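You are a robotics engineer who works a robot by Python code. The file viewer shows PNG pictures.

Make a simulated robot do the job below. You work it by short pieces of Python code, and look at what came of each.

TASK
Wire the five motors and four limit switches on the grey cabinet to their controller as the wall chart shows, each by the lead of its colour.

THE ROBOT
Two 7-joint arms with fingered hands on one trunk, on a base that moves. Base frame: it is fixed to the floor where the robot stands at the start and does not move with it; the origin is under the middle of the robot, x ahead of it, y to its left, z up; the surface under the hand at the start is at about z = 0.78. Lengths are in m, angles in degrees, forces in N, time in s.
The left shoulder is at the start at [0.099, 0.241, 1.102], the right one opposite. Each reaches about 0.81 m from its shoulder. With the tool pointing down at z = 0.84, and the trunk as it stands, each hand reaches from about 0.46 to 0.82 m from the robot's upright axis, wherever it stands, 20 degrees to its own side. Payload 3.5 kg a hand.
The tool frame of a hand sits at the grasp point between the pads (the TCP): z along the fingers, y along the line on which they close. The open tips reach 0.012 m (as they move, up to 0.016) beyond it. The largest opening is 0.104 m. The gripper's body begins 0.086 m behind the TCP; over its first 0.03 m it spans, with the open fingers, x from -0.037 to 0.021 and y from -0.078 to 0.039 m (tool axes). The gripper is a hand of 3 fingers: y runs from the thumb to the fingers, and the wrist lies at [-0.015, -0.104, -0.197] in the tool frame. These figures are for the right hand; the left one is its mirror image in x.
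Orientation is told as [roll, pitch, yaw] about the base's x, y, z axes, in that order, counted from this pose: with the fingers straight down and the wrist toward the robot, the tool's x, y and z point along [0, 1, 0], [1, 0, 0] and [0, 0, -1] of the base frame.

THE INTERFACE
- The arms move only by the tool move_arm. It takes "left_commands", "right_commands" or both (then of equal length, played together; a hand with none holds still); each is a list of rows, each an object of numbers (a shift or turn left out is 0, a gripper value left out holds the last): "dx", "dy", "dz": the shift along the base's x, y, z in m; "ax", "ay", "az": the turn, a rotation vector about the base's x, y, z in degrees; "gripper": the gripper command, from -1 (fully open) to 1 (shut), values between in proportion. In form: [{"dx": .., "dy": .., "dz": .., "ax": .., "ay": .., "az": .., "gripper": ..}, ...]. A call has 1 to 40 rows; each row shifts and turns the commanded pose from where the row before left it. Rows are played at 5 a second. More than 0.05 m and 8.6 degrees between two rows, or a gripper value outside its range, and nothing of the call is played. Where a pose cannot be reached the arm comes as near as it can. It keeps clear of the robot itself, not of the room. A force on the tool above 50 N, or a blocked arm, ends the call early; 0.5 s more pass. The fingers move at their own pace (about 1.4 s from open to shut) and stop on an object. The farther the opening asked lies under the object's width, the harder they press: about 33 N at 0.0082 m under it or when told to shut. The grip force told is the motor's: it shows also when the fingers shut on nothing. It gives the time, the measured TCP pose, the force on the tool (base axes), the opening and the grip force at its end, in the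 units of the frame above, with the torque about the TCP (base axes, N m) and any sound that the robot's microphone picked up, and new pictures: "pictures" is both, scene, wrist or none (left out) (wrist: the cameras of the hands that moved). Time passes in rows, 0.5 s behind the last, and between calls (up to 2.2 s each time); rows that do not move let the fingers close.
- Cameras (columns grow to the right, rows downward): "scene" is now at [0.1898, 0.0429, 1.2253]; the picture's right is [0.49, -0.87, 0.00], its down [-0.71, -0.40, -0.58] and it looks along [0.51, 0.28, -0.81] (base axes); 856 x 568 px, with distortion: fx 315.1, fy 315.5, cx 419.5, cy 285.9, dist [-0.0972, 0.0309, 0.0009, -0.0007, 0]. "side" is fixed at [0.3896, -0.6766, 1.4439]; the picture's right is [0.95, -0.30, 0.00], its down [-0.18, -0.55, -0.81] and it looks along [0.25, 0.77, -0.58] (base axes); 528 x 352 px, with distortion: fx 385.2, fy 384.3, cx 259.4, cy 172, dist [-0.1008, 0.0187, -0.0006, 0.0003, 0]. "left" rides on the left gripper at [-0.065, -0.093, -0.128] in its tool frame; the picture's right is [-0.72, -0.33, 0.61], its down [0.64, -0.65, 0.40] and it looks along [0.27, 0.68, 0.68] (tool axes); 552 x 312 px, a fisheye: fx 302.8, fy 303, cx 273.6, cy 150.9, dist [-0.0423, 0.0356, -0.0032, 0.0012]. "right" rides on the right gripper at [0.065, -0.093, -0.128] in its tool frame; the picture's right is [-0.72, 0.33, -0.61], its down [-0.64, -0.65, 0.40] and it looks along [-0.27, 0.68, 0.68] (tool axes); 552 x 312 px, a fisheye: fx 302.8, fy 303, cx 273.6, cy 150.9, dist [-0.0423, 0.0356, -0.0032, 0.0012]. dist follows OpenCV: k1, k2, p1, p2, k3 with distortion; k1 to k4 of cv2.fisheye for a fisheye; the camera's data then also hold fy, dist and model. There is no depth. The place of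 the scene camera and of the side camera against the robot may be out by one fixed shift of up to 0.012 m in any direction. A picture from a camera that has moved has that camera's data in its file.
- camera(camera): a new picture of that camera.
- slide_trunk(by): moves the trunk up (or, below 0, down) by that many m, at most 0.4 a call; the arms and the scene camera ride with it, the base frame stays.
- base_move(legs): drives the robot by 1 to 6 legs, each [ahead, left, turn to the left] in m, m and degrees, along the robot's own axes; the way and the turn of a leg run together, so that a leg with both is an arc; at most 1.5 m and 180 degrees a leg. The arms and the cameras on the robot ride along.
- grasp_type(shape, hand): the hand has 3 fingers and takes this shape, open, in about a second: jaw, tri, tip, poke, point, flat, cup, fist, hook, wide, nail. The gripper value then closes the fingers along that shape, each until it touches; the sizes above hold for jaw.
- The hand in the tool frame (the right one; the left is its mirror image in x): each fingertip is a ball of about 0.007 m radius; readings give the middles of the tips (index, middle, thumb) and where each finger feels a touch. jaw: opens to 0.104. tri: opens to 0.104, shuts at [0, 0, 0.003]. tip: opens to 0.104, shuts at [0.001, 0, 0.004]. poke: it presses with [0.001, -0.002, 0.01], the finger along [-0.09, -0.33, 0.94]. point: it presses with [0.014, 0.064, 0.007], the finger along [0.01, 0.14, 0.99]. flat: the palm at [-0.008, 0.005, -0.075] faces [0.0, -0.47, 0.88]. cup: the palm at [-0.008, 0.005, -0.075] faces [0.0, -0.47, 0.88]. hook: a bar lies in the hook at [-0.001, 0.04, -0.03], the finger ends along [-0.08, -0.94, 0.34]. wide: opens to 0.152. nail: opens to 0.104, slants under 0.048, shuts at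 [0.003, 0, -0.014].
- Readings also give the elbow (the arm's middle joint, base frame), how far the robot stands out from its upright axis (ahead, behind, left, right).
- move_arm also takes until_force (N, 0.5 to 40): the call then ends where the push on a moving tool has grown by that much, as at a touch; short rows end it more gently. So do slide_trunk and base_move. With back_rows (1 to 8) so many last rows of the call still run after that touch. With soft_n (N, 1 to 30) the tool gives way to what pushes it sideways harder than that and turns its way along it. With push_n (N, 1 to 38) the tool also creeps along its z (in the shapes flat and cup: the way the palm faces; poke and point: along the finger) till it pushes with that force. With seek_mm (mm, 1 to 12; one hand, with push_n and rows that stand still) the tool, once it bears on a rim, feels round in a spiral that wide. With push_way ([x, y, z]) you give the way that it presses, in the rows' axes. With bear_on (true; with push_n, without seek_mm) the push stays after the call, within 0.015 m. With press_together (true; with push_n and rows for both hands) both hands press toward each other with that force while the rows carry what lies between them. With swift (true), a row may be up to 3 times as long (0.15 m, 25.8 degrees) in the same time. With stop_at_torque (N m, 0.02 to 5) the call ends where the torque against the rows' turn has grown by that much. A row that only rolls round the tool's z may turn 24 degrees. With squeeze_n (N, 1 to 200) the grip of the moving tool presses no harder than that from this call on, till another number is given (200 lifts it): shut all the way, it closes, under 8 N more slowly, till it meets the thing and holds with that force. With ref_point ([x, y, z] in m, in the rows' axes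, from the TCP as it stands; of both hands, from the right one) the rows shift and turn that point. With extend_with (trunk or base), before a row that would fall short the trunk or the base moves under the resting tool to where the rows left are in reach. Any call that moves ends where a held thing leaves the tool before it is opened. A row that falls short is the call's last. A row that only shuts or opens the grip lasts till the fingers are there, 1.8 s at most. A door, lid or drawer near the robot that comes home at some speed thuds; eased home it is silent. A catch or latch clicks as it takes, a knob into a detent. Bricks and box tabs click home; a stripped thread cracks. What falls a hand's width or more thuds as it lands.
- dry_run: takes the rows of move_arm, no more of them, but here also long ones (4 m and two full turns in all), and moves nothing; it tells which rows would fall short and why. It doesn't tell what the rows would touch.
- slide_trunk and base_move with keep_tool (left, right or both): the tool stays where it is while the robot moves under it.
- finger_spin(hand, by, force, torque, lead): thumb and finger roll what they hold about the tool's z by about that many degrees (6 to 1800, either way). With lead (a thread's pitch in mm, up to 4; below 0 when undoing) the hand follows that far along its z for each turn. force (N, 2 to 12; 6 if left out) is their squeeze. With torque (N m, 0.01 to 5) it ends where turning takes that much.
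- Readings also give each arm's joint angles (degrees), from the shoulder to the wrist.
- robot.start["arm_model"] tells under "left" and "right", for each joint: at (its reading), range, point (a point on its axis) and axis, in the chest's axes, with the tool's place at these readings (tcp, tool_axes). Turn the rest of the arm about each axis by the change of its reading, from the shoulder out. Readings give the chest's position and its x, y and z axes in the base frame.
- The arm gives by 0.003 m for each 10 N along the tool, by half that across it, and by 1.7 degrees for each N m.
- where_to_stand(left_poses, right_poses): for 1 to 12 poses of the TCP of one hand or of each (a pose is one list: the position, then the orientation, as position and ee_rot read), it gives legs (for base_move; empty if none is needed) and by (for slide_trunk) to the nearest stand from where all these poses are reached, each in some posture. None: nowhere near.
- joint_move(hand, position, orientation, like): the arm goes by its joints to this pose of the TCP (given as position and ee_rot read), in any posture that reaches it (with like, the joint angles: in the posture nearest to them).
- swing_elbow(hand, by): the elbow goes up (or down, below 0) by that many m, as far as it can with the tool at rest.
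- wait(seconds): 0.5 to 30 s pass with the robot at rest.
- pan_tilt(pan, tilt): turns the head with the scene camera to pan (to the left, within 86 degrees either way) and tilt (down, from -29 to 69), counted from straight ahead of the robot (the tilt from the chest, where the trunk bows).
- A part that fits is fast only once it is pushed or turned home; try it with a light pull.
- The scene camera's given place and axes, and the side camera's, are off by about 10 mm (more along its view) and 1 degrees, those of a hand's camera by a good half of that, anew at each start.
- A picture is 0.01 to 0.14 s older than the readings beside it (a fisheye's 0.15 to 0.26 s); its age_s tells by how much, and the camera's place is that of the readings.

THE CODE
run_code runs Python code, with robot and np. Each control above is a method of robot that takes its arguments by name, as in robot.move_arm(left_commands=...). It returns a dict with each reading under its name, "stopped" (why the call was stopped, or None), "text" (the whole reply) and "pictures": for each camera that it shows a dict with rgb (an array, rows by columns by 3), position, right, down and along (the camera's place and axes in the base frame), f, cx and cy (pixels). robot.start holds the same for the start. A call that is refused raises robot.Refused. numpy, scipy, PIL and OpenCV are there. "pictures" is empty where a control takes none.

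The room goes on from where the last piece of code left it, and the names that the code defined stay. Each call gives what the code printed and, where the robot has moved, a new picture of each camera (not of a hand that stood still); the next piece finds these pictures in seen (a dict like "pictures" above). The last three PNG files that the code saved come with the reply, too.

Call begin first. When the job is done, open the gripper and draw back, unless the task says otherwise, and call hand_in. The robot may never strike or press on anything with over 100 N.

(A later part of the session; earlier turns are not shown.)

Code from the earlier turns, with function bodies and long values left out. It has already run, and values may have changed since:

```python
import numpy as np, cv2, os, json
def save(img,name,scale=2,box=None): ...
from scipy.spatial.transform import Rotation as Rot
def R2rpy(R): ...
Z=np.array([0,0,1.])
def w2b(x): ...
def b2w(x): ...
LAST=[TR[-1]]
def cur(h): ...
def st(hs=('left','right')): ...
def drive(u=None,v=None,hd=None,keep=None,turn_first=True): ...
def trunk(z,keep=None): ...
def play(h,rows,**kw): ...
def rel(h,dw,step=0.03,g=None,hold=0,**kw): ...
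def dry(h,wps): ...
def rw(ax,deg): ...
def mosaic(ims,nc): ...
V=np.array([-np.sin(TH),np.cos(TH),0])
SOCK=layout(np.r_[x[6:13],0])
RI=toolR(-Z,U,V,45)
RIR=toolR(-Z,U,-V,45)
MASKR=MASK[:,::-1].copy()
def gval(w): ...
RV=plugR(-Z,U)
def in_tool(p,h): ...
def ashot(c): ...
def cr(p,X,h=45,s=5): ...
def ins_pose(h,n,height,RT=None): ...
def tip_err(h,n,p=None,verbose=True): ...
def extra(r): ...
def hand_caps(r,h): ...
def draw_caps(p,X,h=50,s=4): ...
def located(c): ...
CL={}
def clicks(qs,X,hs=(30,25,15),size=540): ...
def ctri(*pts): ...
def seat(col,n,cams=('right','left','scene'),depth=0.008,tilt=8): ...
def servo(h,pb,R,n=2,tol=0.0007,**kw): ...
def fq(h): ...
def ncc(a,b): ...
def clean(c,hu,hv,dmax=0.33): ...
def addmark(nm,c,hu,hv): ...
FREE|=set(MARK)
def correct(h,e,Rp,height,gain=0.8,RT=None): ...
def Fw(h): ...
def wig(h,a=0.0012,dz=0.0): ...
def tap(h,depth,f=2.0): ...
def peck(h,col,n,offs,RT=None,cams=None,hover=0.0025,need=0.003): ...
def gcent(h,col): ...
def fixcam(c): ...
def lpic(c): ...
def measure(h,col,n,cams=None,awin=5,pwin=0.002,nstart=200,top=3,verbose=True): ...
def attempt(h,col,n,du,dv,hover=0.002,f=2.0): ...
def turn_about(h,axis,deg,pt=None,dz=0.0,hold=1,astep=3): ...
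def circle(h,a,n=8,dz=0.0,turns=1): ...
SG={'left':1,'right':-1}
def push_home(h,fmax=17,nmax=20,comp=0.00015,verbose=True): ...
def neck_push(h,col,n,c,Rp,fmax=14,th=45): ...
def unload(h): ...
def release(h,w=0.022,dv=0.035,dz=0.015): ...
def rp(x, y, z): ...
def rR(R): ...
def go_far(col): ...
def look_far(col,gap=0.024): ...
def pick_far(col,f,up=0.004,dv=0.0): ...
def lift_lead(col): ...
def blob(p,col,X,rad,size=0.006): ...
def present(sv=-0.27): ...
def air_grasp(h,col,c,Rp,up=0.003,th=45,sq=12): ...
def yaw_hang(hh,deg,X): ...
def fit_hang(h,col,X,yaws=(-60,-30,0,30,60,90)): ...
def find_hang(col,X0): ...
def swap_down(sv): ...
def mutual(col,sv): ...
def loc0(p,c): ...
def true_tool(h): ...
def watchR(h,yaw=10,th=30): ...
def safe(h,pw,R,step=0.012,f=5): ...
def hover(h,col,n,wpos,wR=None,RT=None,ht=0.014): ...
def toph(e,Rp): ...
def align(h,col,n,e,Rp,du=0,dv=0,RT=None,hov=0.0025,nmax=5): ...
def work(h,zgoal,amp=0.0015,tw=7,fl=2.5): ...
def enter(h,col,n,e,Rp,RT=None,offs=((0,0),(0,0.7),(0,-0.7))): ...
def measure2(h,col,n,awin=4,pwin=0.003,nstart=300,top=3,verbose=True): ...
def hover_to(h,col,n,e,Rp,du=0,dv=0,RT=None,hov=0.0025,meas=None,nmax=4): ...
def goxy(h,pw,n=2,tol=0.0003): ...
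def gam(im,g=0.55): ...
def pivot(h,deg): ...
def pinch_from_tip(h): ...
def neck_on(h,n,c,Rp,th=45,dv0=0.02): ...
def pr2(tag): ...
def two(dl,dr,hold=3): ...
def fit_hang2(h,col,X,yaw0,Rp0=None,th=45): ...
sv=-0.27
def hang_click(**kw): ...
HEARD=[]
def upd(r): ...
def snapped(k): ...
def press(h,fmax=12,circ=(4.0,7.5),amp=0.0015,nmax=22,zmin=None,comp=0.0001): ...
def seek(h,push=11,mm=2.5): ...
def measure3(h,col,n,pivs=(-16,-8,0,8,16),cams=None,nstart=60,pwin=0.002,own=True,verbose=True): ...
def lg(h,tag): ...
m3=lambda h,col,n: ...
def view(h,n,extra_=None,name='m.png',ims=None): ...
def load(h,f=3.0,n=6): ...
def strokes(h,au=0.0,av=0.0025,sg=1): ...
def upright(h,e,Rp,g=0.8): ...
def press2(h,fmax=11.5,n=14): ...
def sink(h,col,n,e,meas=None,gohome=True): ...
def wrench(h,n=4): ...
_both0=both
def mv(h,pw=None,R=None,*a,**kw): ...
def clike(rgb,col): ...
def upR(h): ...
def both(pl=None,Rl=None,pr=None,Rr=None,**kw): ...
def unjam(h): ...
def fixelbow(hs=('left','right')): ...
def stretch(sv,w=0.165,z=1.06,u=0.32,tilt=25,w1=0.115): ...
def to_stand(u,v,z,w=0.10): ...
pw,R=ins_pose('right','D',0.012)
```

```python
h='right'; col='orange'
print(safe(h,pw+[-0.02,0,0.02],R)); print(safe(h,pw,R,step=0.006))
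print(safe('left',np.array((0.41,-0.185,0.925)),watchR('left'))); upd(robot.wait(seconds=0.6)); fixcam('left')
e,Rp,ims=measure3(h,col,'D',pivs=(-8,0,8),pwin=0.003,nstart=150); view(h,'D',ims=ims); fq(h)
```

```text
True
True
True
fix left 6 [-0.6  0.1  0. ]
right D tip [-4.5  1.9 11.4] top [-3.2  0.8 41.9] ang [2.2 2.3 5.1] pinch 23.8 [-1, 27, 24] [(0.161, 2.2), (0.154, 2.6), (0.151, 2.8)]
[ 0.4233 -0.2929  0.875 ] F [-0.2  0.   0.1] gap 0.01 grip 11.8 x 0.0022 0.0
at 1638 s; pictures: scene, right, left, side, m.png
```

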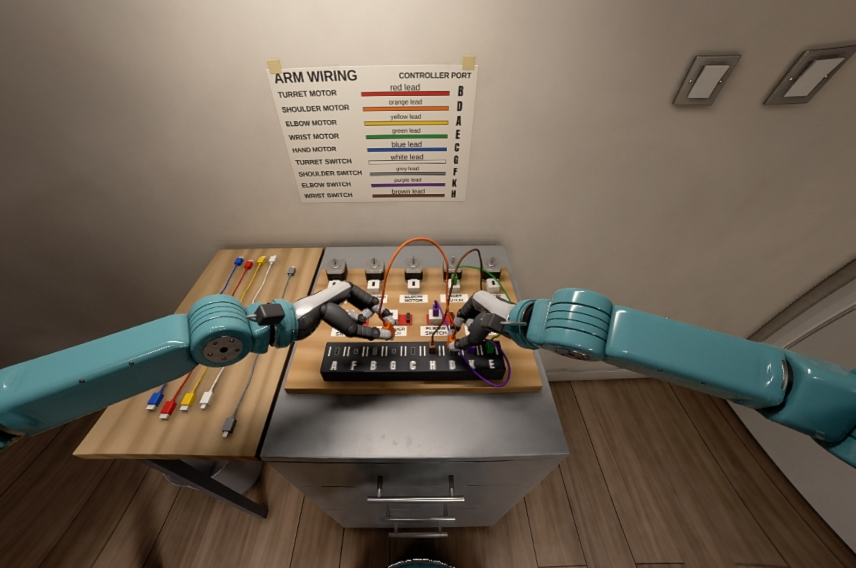

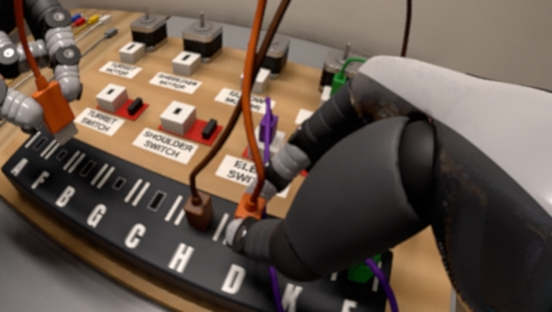

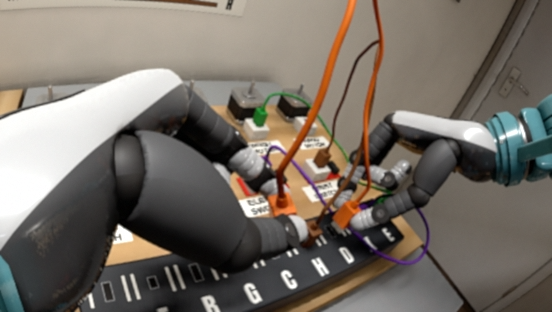

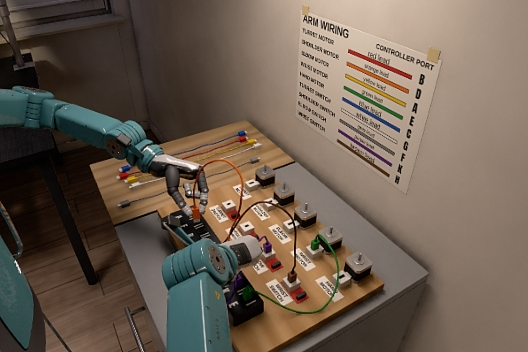

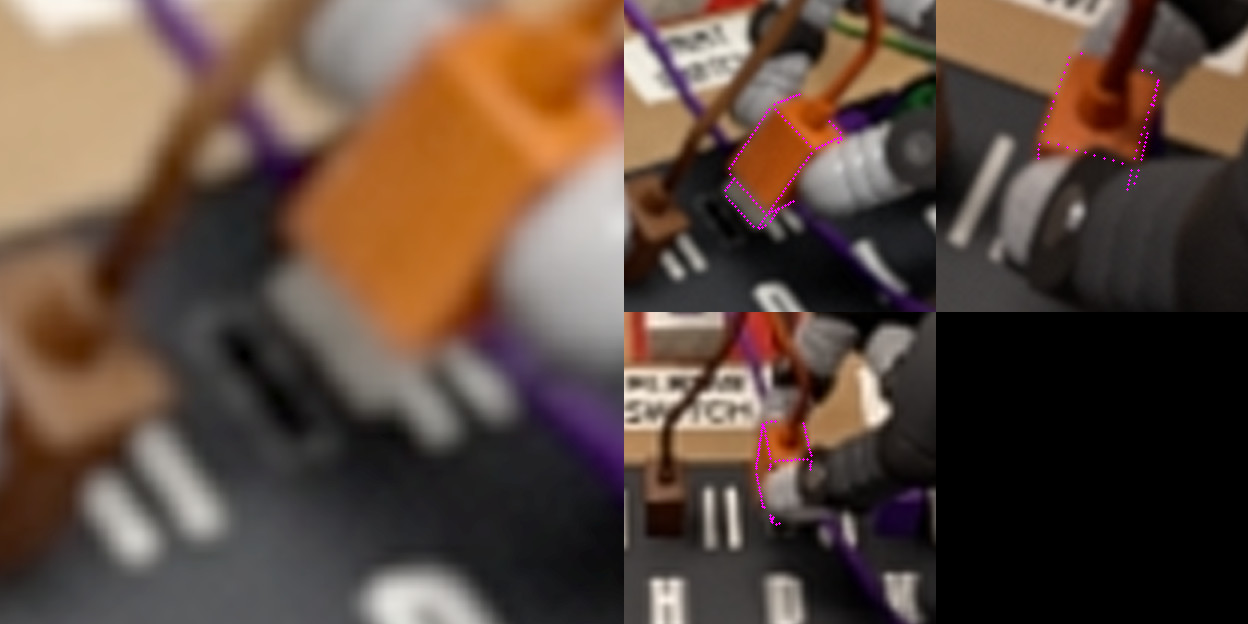

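```python
def hover_to(h,col,n,e,Rp,du=0,dv=0,RT=None,hov=0.0025,meas=None,nmax=4):
    meas=meas or m3; RT_=RV if RT is None else RT
    for j in range(nmax):
        er=e-[du*1e-3,dv*1e-3,0]; a=np.degrees(Rot.from_matrix(RT_@Rp.T).magnitude())
        if np.abs(er[:2]).max()<0.0007 and a<3.2 and 0.0007<e[2]<0.005: break
        correct(h,np.r_[er[:2]*(0.85 if j==0 else 0.7),er[2]],Rp,hov+(0.001 if e[2]>0.008 else 0),gain=(0.8 if j==0 else 0.6) if a>=2.6 else 0,RT=RT)
        e,Rp,ims=meas(h,col,n)
    return e,Rp
e,Rp=hover_to(h,col,'D',e,Rp)
s_,e,Rp,ims=sink(h,col,'D',e); print(s_); view(h,'D',ims=ims)
```

```text
right D tip [-1.1  0.   4.7] top [-0.7 -0.4 35.2] ang [0.9 0.9 2.7] pinch 24.7 [-1, 26, 24] [(0.17, 0.9), (0.167, 1.5)]
right D tip [0.6 0.3 2.7] top [ 1.5  0.2 33.1] ang [0.3 1.7 2.2] pinch 23.4 [-1, 25, 24] [(0.118, 0.3), (0.116, 0.2)]
tap 4.4 of 2.7 [ 427.7 -294.9  861.1] F [ 0.  -0.5  4.1] Tz 0.02
right D tip [ 0.7 -2.2 -2.8] top [ 0.8  0.1 27.6] ang [-4.3  0.3  2.4] pinch 23.1 [-1, 24, 24] [(0.17, -4.3), (0.166, -4.5)]
upright dv -1.4 [-0.2 -0.1  4.1]
strokes [[-0.1, -1.0, 4.1], [0.1, 0.4, 4.3], [0.2, -0.2, 3.6]]
right D tip [ 0.3 -2.3 -3. ] top [-0.2 -2.8 27.5] ang [ 0.8 -1.   0.7] pinch 24.6 [-1, 26, 24] [(0.165, 0.8), (0.163, -0.1)]
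strokes [[-2.7, -0.4, 3.7], [1.5, -0.5, 4.4], [0.2, -0.2, 3.2], [-0.4, -1.0, 3.1], [-0.1, 0.5, 4.0], [0.4, -0.3, 3.1]]
right D tip [-0.3 -1.6 -3.3] top [ 0.3 -1.9 27.2] ang [ 0.5  1.1 -0.6] pinch 22.5 [-1, 25, 24] [(0.097, 0.5), (0.092, 0.9)]
press [(0.2, 6.1), (0.5, 7.4), (0.5, 8.0), (-0.8, 8.8), (-0.6, 9.3), (1.1, 10.5), (1.6, 12.1)] [-1.  -1.  12.1]
right D tip [-0.3 -2.8 -4.8] top [-0.2 -2.8 25.7] ang [ 0.   0.1 -0.4] pinch 22.6 [6, 26, 23] [(0.169, 0.0), (0.166, 0.8)]
pressed
at 1663 s; pictures: scene, right, side, m.png
```

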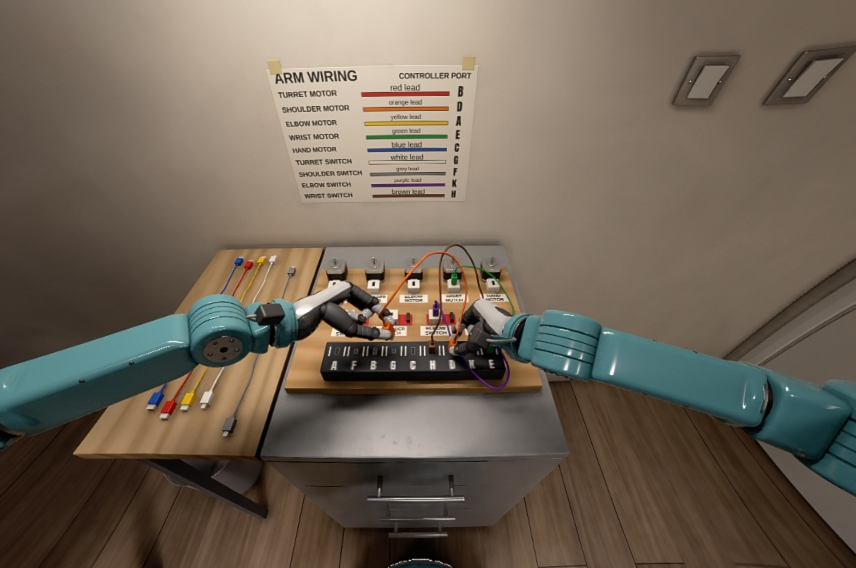

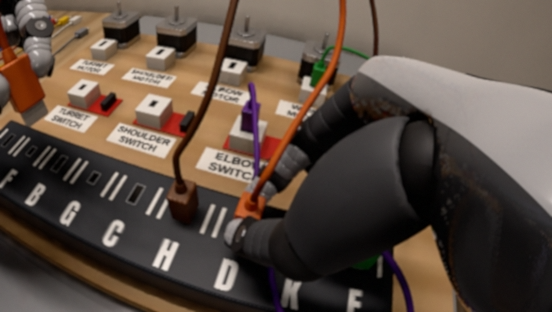

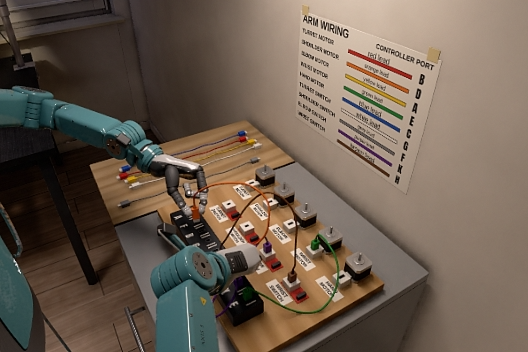

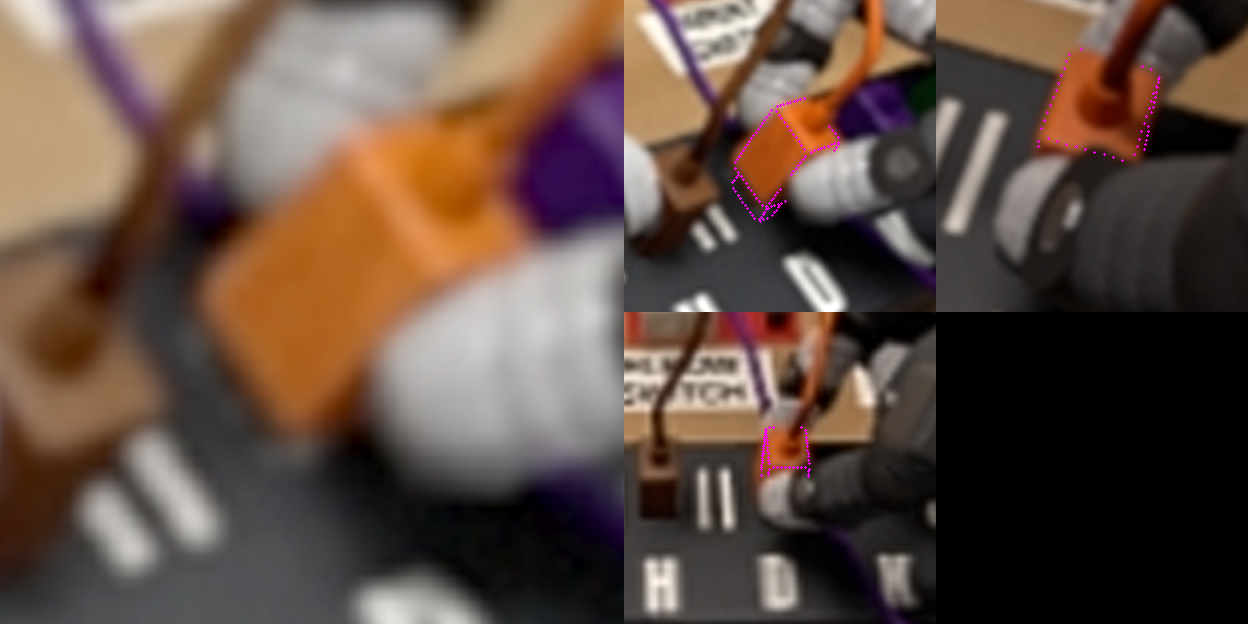

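```python
wrench('right',6); print(LAST[0]['right_touch'],LAST[0]['right_ee_rot'])
print([( (b2w(a)*1e3).round(0).tolist(),(b2w(b)*1e3).round(0).tolist(),r_) for a,b,r_ in hand_caps(LAST[0],'right')])
p=ashot('left'); save(gam(cr(p,w2b(SOCK['K']+[0,0,0.03]),45,10),0.6),'m.png',1)
```

```text
F [-0.8 -0.8 11.8] T [-0.025  0.019  0.015] load at (u,v) mm [-0. -1.]
[[0.0024, 0.0059, 0.0027], None, [0.0006, -0.009, 0.0028]] [32.2, -0.5, 6.5]
[([435.0, -296.0, 855.0], [446.0, -306.0, 870.0], 0.0075), ([446.0, -308.0, 873.0], [454.0, -324.0, 896.0], 0.009), ([413.0, -293.0, 855.0], [397.0, -298.0, 865.0], 0.0082), ([397.0, -298.0, 865.0], [388.0, -311.0, 887.0], 0.0092), ([387.0, -316.0, 895.0], [391.0, -335.0, 925.0], 0.016), ([420.0, -335.0, 903.0], [445.0, -338.0, 903.0], 0.008)]
at 1666 s; pictures: scene, side, m.png
```

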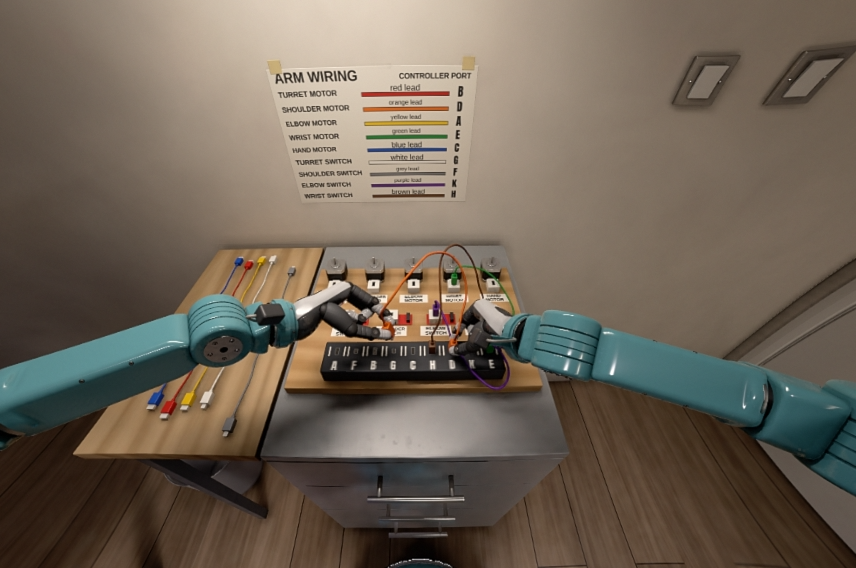

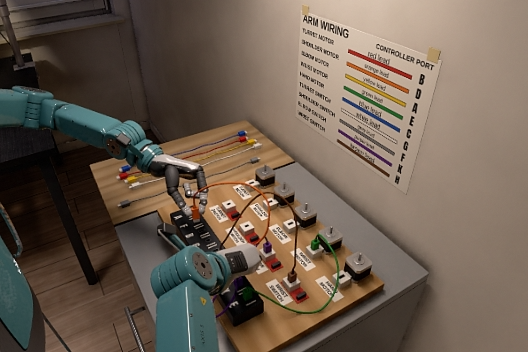

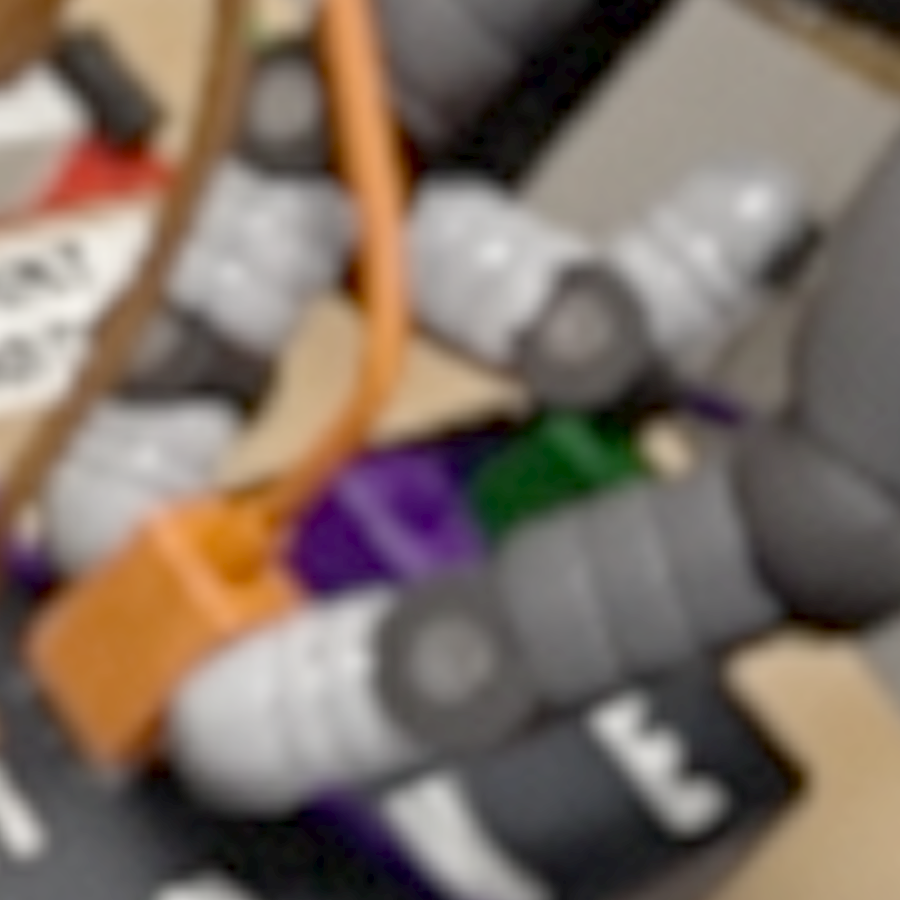

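```python
def ease(h,f=7.5):
    for i in range(7):
        if Fw(h)[2]<f: break
        rel(h,(0,0,0.001),hold=2)
ease(h); lg(h,'eased'); k=len(HEARD); tot=0
for a_ in (4,3,-11,-3,7):
    turn_about(h,Z,a_,hold=3); tot+=a_; lg(h,'tw%d'%tot)
strokes(h,0,0.003,1); lg(h,'st')
e,Rp,ims=m3(h,col,'D'); view(h,'D',ims=ims)
```

```text
eased [ 425.9 -295.9  858.1] F [ 0.5 -0.4  5.9] Tz 0.04
tw4 [ 426.4 -296.   858. ] F [ 0.2 -0.1  6. ] Tz -0.02
tw7 [ 427.5 -294.8  858.2] F [ 0.3 -0.3  5.6] Tz -0.03
tw-4 [ 424.9 -296.   858.6] F [-0.1  0.6  6.4] Tz 0.01
tw-7 [ 424.7 -295.8  858.7] F [-0.6  0.3  6.1] Tz 0.07
tw0 [ 425.5 -296.   858.5] F [-1.  -0.5  5.9] Tz -0.03
strokes [[-0.4, -1.9, 5.8], [0.3, 2.8, 3.0], [-0.3, -0.5, 4.7]]
st [ 426.3 -296.4  857.9] F [-0.3 -0.5  4.7] Tz 0.04
right D tip [-0.1 -2.7 -5.3] top [-0.5 -2.4 25.2] ang [-0.6 -0.6 -0.5] pinch 23.7 [6, 26, 23] [(0.178, -0.6), (0.169, 1.7)]
at 1678 s; pictures: scene, side, m.png
```

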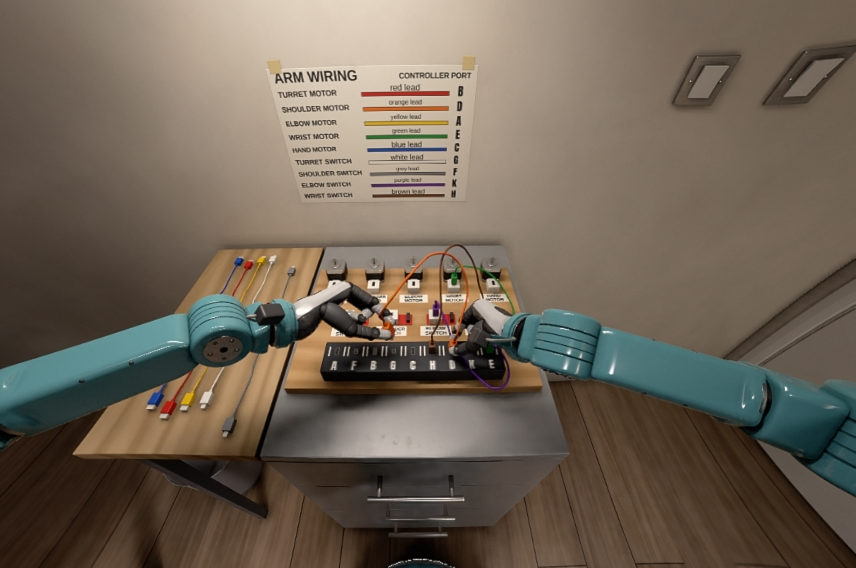

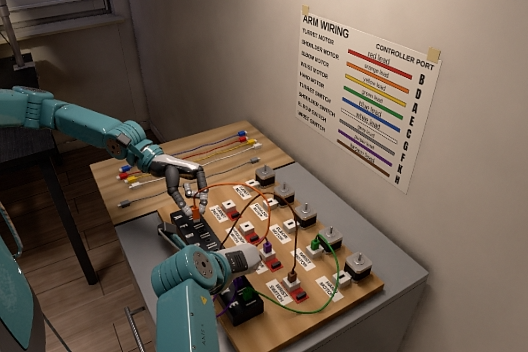

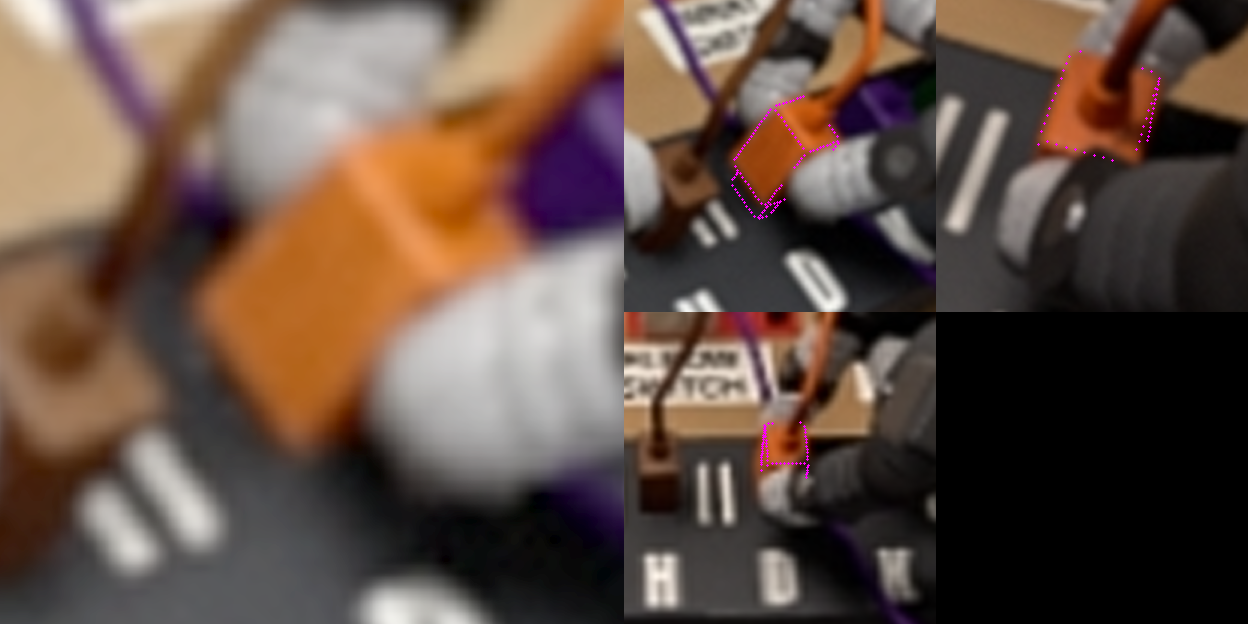

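```python
sn=press2(h,fmax=14); print(sn); e,Rp,ims=m3(h,col,'D'); view(h,'D',ims=ims)
```

```text
>> heard: snap
press [(0.1, 5.2), (0.3, 7.3), (0.5, 8.6), (1.1, 10.3), (1.5, 12.3), (2.8, 11.5), (3.3, 9.8)] [ 0.4  0.3 11.7]
True
right D tip [ 0.5  0.3 -8.7] top [-0.  -1.6 21.7] ang [ 3.7 -0.8 -4.2] pinch 21.7 [6, 27, 23] [(0.088, 3.7), (0.088, 3.6)]
at 1686 s; pictures: scene, right, side, m.png
```

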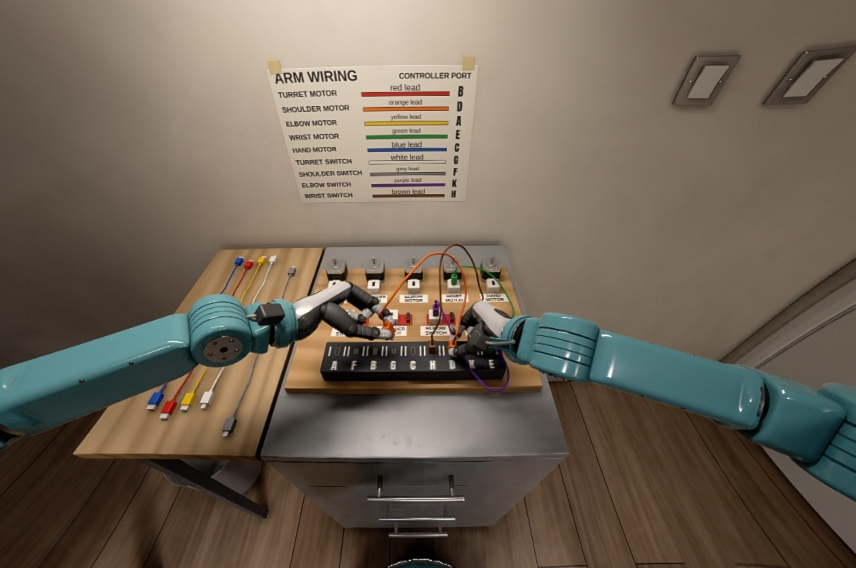

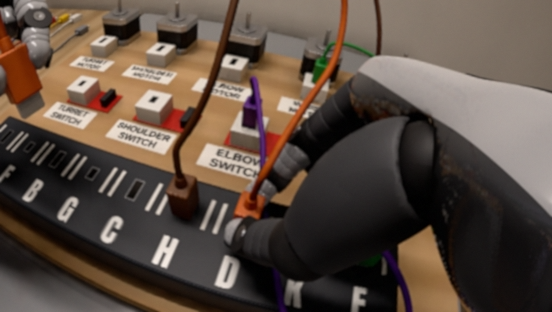

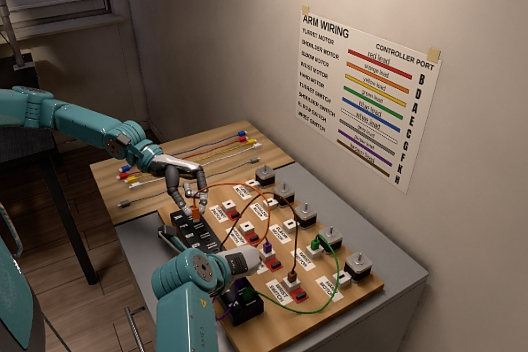

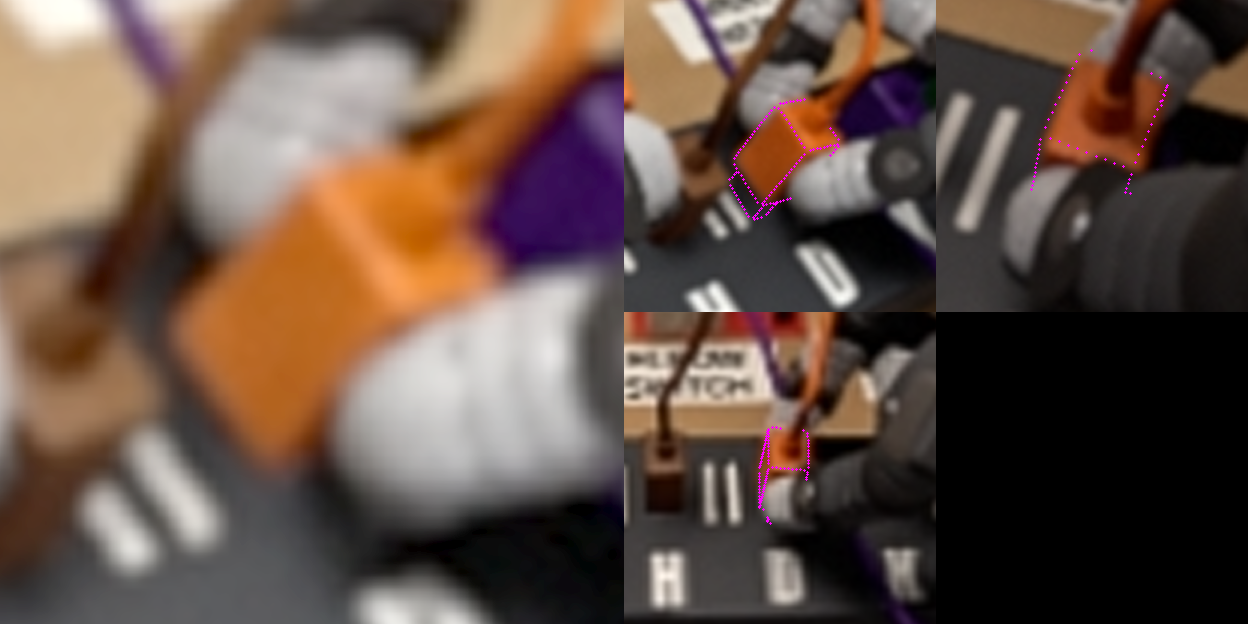

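```python
def release_up(h,w=0.022,back=0.03):
    unload(h); play(h,[{'gripper':gval(w)},{'dx':0.}])
    r=rel(h,(0,SG[h]*0.014,0.022),step=0.005,until_force=4)
    if not r['stopped']: r=rel(h,(-0.3*back,SG[h]*0.025,0.025),step=0.008,until_force=4)
    if not r['stopped']: r=rel(h,(-0.7*back,SG[h]*0.02,0.02),step=0.01,until_force=4)
    if r['stopped']: print('release met something',Fw(h))
    rel(h,(0,0,0),hold=2)
release_up(h); FREE.discard('D')
c,Rp,ims=seat(col,'D'); save(mosaic(ims,3),'m.png',1.2)
```

```text
orange D top mm [-0.7 -1.6 21.5] ang [ 3.2 -4.   2.5] score [0.276, 0.275, 0.273]
at 1696 s; pictures: scene, right, side, m.png
```

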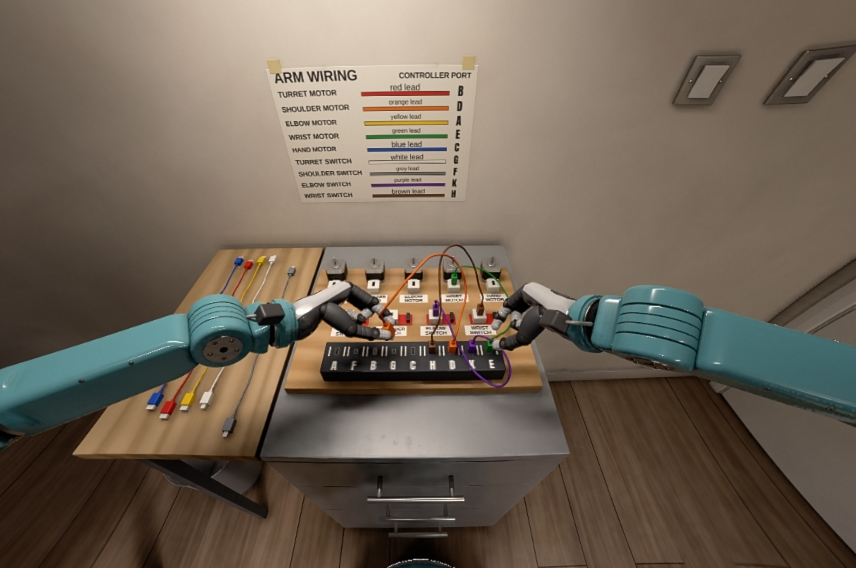

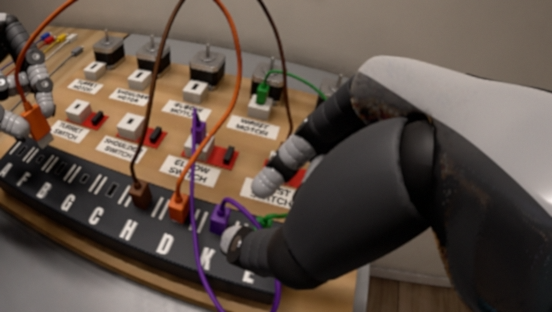

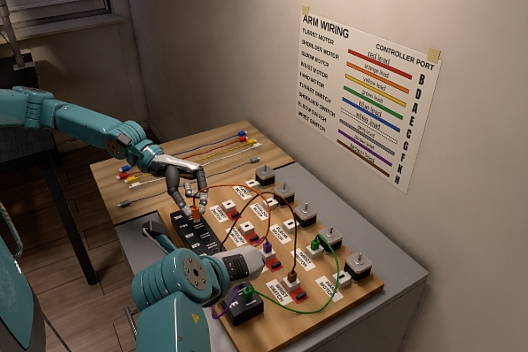

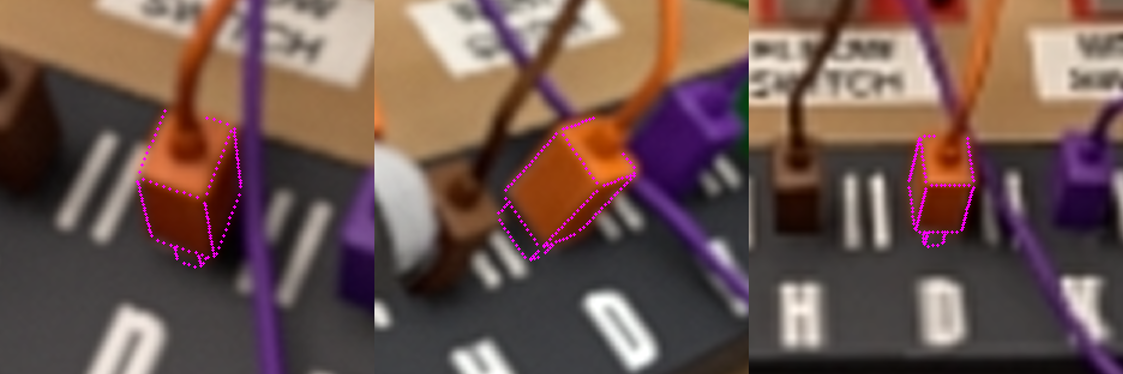

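```python
h='left'; RT=rw(V,-4)@RV
pw,R=ins_pose(h,'sm',0.016,RT); print(pw,R2rpy(R))
print(dry(h,[((0.45,-0.14,0.95),R),(pw+[-0.02,0,0.04],R),(pw,R)])['text'][:150]); print(dry('right',[((0.42,-0.40,1.05),RIR),((0.60,-0.27,1.03),watchR('right')),((0.605,-0.25,0.915),watchR('right'))])['text'][:150])
print(safe('right',np.array((0.40,-0.40,1.05)),RIR,step=0.02)); print(safe(h,np.array((0.45,-0.14,0.95)),R)); print(safe(h,pw+[-0.02,0,0.04],R)); fq(h)
print(safe('right',np.array((0.60,-0.28,1.04)),watchR('right'),step=0.02))
```

```text
[ 0.6142 -0.1299  0.8636] [-43.      -4.      13.2276]
every row is in reach
left fingertips at the last pose, as now bent (base frame): [[0.639, 0.013, 0.863], [0.613, 0.058, 0.902], [0.615, 0.009, 0.862]
every row is in reach
right fingertips at the last pose, as now bent (base frame): [[0.66, -0.095, 0.913], [0.659, -0.148, 0.931], [0.627, -0.11, 0.91
True
True
True
[ 0.594  -0.1297  0.9019] F [ 0.9 -0.4 -0.4] gap 0.0092 grip 12.2 x -0.0014 -0.0003 
True
at 1721 s; pictures: scene, right, left, side
```

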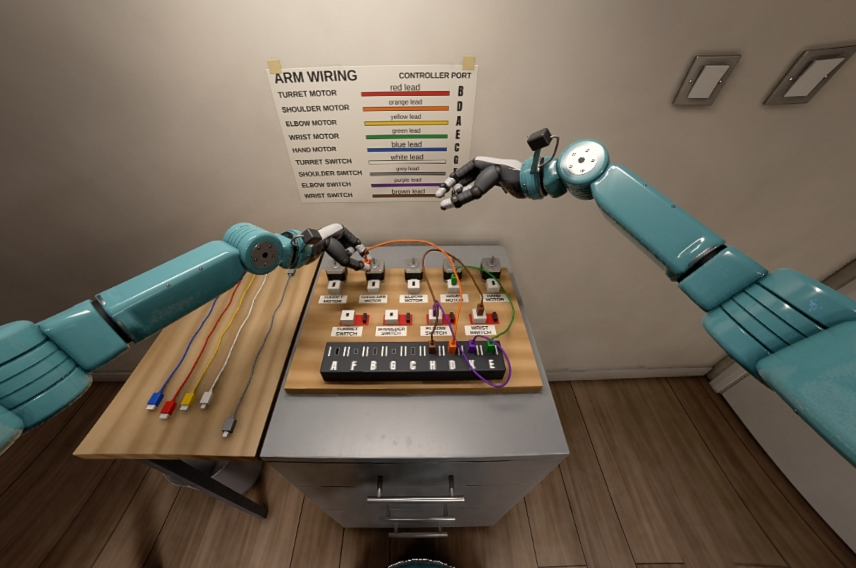

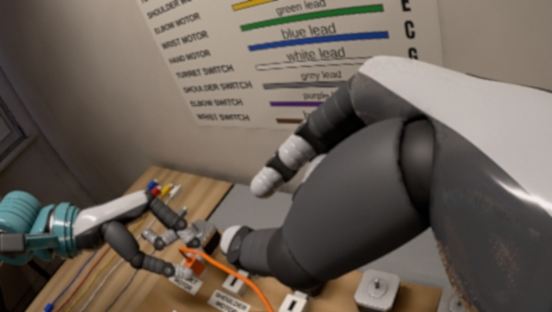

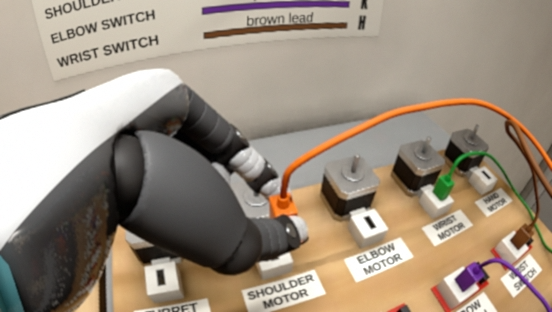

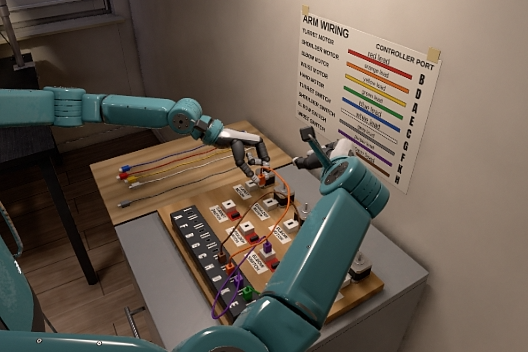

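```python
print(safe(h,pw,R)); print(safe('right',np.array((0.635,-0.26,1.0)),watchR('right'))); print(safe('right',np.array((0.635,-0.25,0.92)),watchR('right'),f=3)); upd(robot.wait(seconds=0.6)); fixcam('right')
e,Rp,ims=measure3(h,col,'sm',pivs=(-10,0,10),pwin=0.003,nstart=200); view(h,'sm',ims=ims); fq(h)
```

```text
True
True
True
fix right 0 [0. 0. 0.]
left sm tip [-1.9  1.6 16.9] top [-2.4  1.5 47.4] ang [ 0.1 -0.9 -2.2] pinch 23.9 [-1, 7, 34] [(0.062, 0.1), (0.061, -0.7), (0.06, -1.1)]
[ 0.6134 -0.13    0.8643] F [-0.3 -0.1 -0.4] gap 0.0091 grip 11.9 x -0.0014 -0.0009
at 1730 s; pictures: scene, right, left, side, m.png
```

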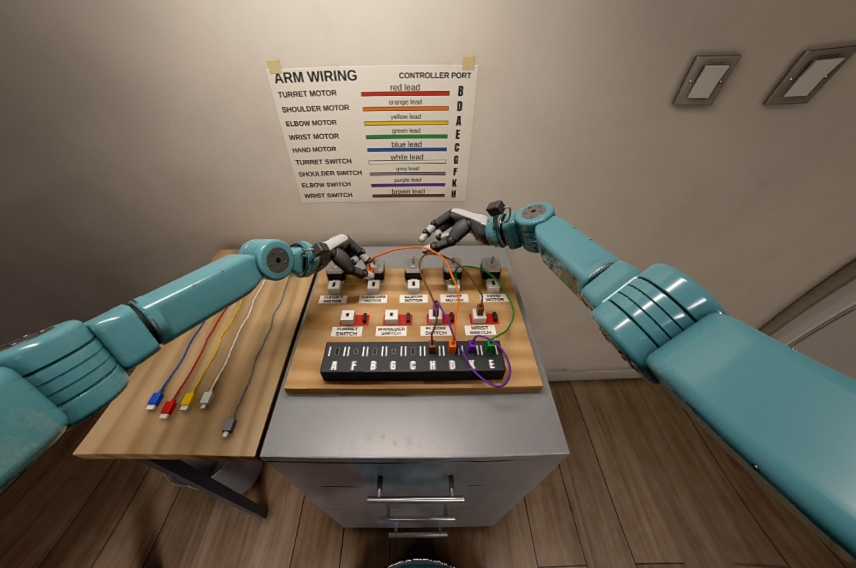

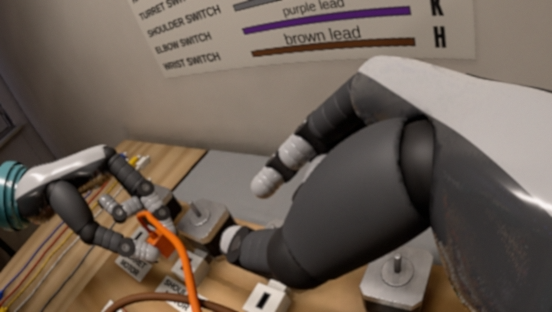

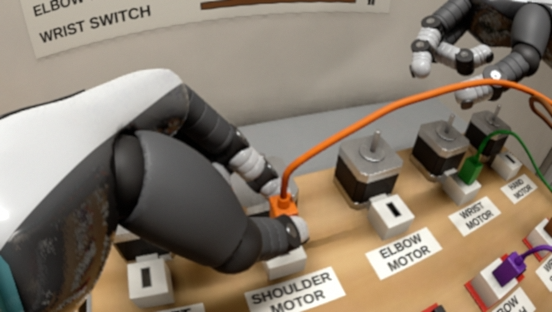

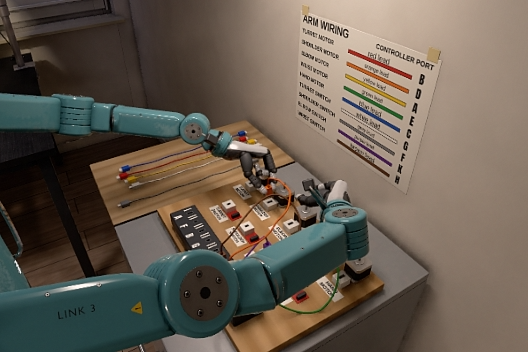

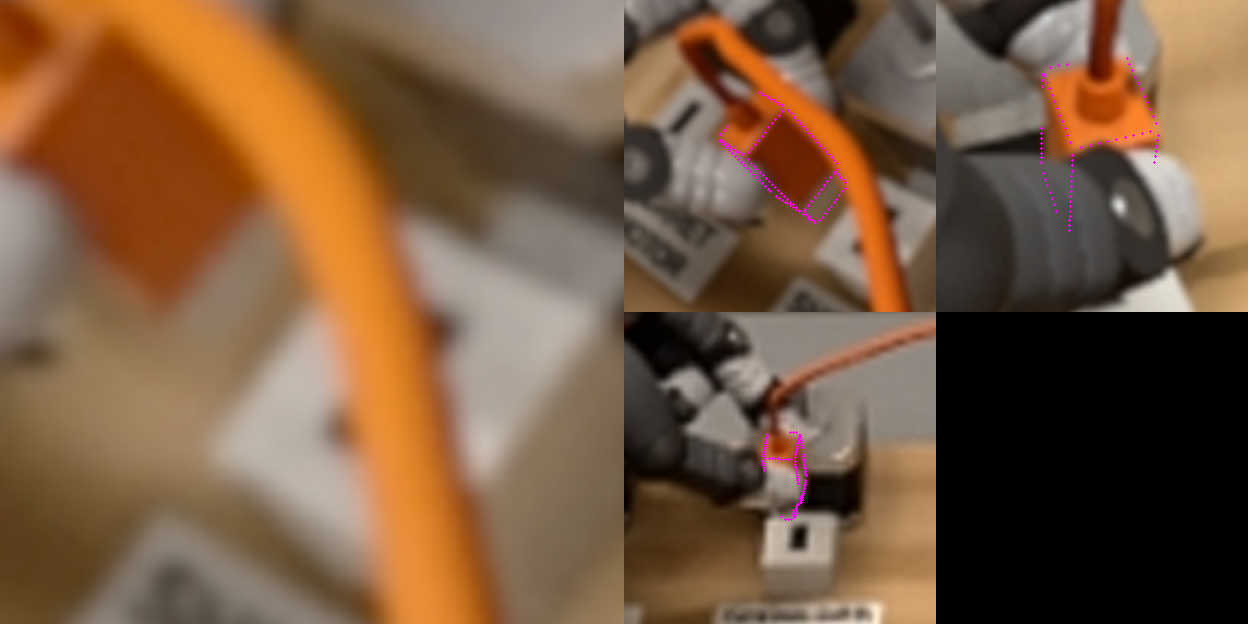

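```python
print(MASKR.shape,MASKR.dtype,MASKR.mean())
print(dry('right',[((0.665,-0.255,0.905),watchR('right',th=32))])['text'][:150])
print(safe('right',np.array((0.665,-0.255,0.905)),watchR('right',th=32),f=3)); upd(robot.wait(seconds=0.6))
p=ashot('right'); im=p['rgb'].copy(); im[MASKR>0]=im[MASKR>0]//2+np.array([60,0,0],np.uint8); save(im,'m.png',2)
```

```text
(312, 552) uint8 0.3180044593088071
right hand would fall short: row 1 (row 1: the arm is stretched; short by 0.033 m and 2.0 degrees; the last pose is in reach with the trunk moved by -
right hand would fall short: row 1 (row 1: the arm is stretched; short by 0.033 m and 2.0 degrees; the last pose is in reach with the trunk moved by -0.15 m; with extend_with the robot looks for a pla
False
at 1731 s; pictures: scene, side, m.png
```

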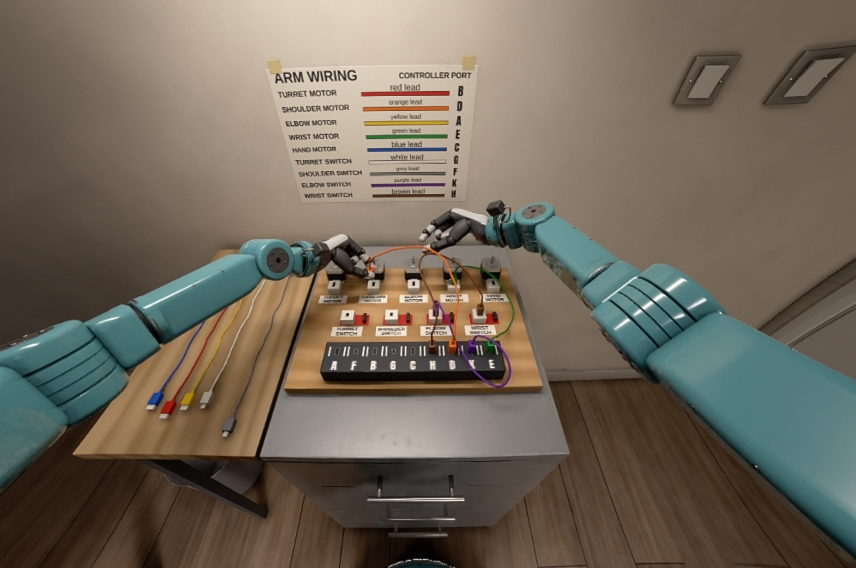

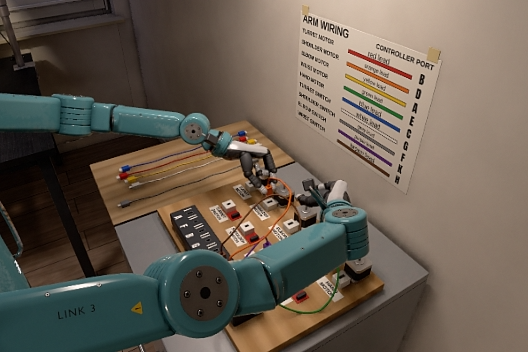

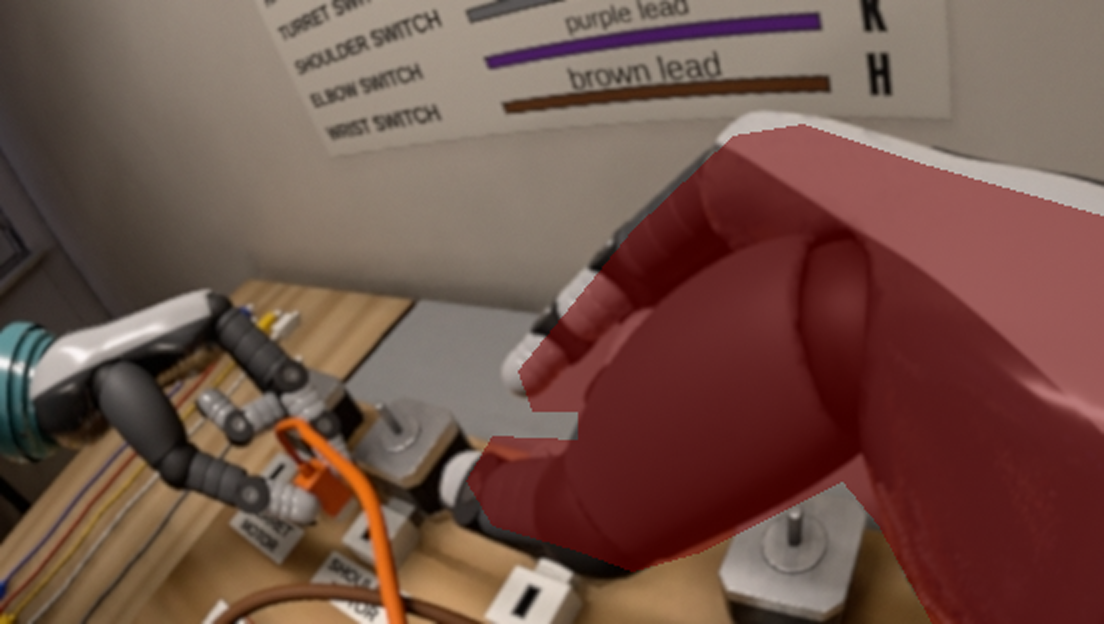

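```python
print(safe('right',np.array((0.612,-0.252,0.915)),watchR('right',th=36),f=3)); upd(robot.wait(seconds=0.6)); fixcam('right')
e,Rp,ims=measure3(h,col,'sm',pivs=(-8,0,8),pwin=0.003,nstart=200); view(h,'sm',ims=ims); fq(h)
```

```text
True
fix right 2 [ 0.9  0.  -0.2]
left sm tip [-3.2  1.9 17. ] top [-3.3  1.5 47.4] ang [ 0.7 -0.2 -3.1] pinch 23.8 [-1, 6, 34] [(0.112, 0.7), (0.096, 1.0), (0.073, -1.1)]
[ 0.6134 -0.13    0.8643] F [ 0.  -0.4 -0.2] gap 0.0097 grip 12.1 x -0.0014 -0.0006
at 1733 s; pictures: scene, right, side, m.png
```

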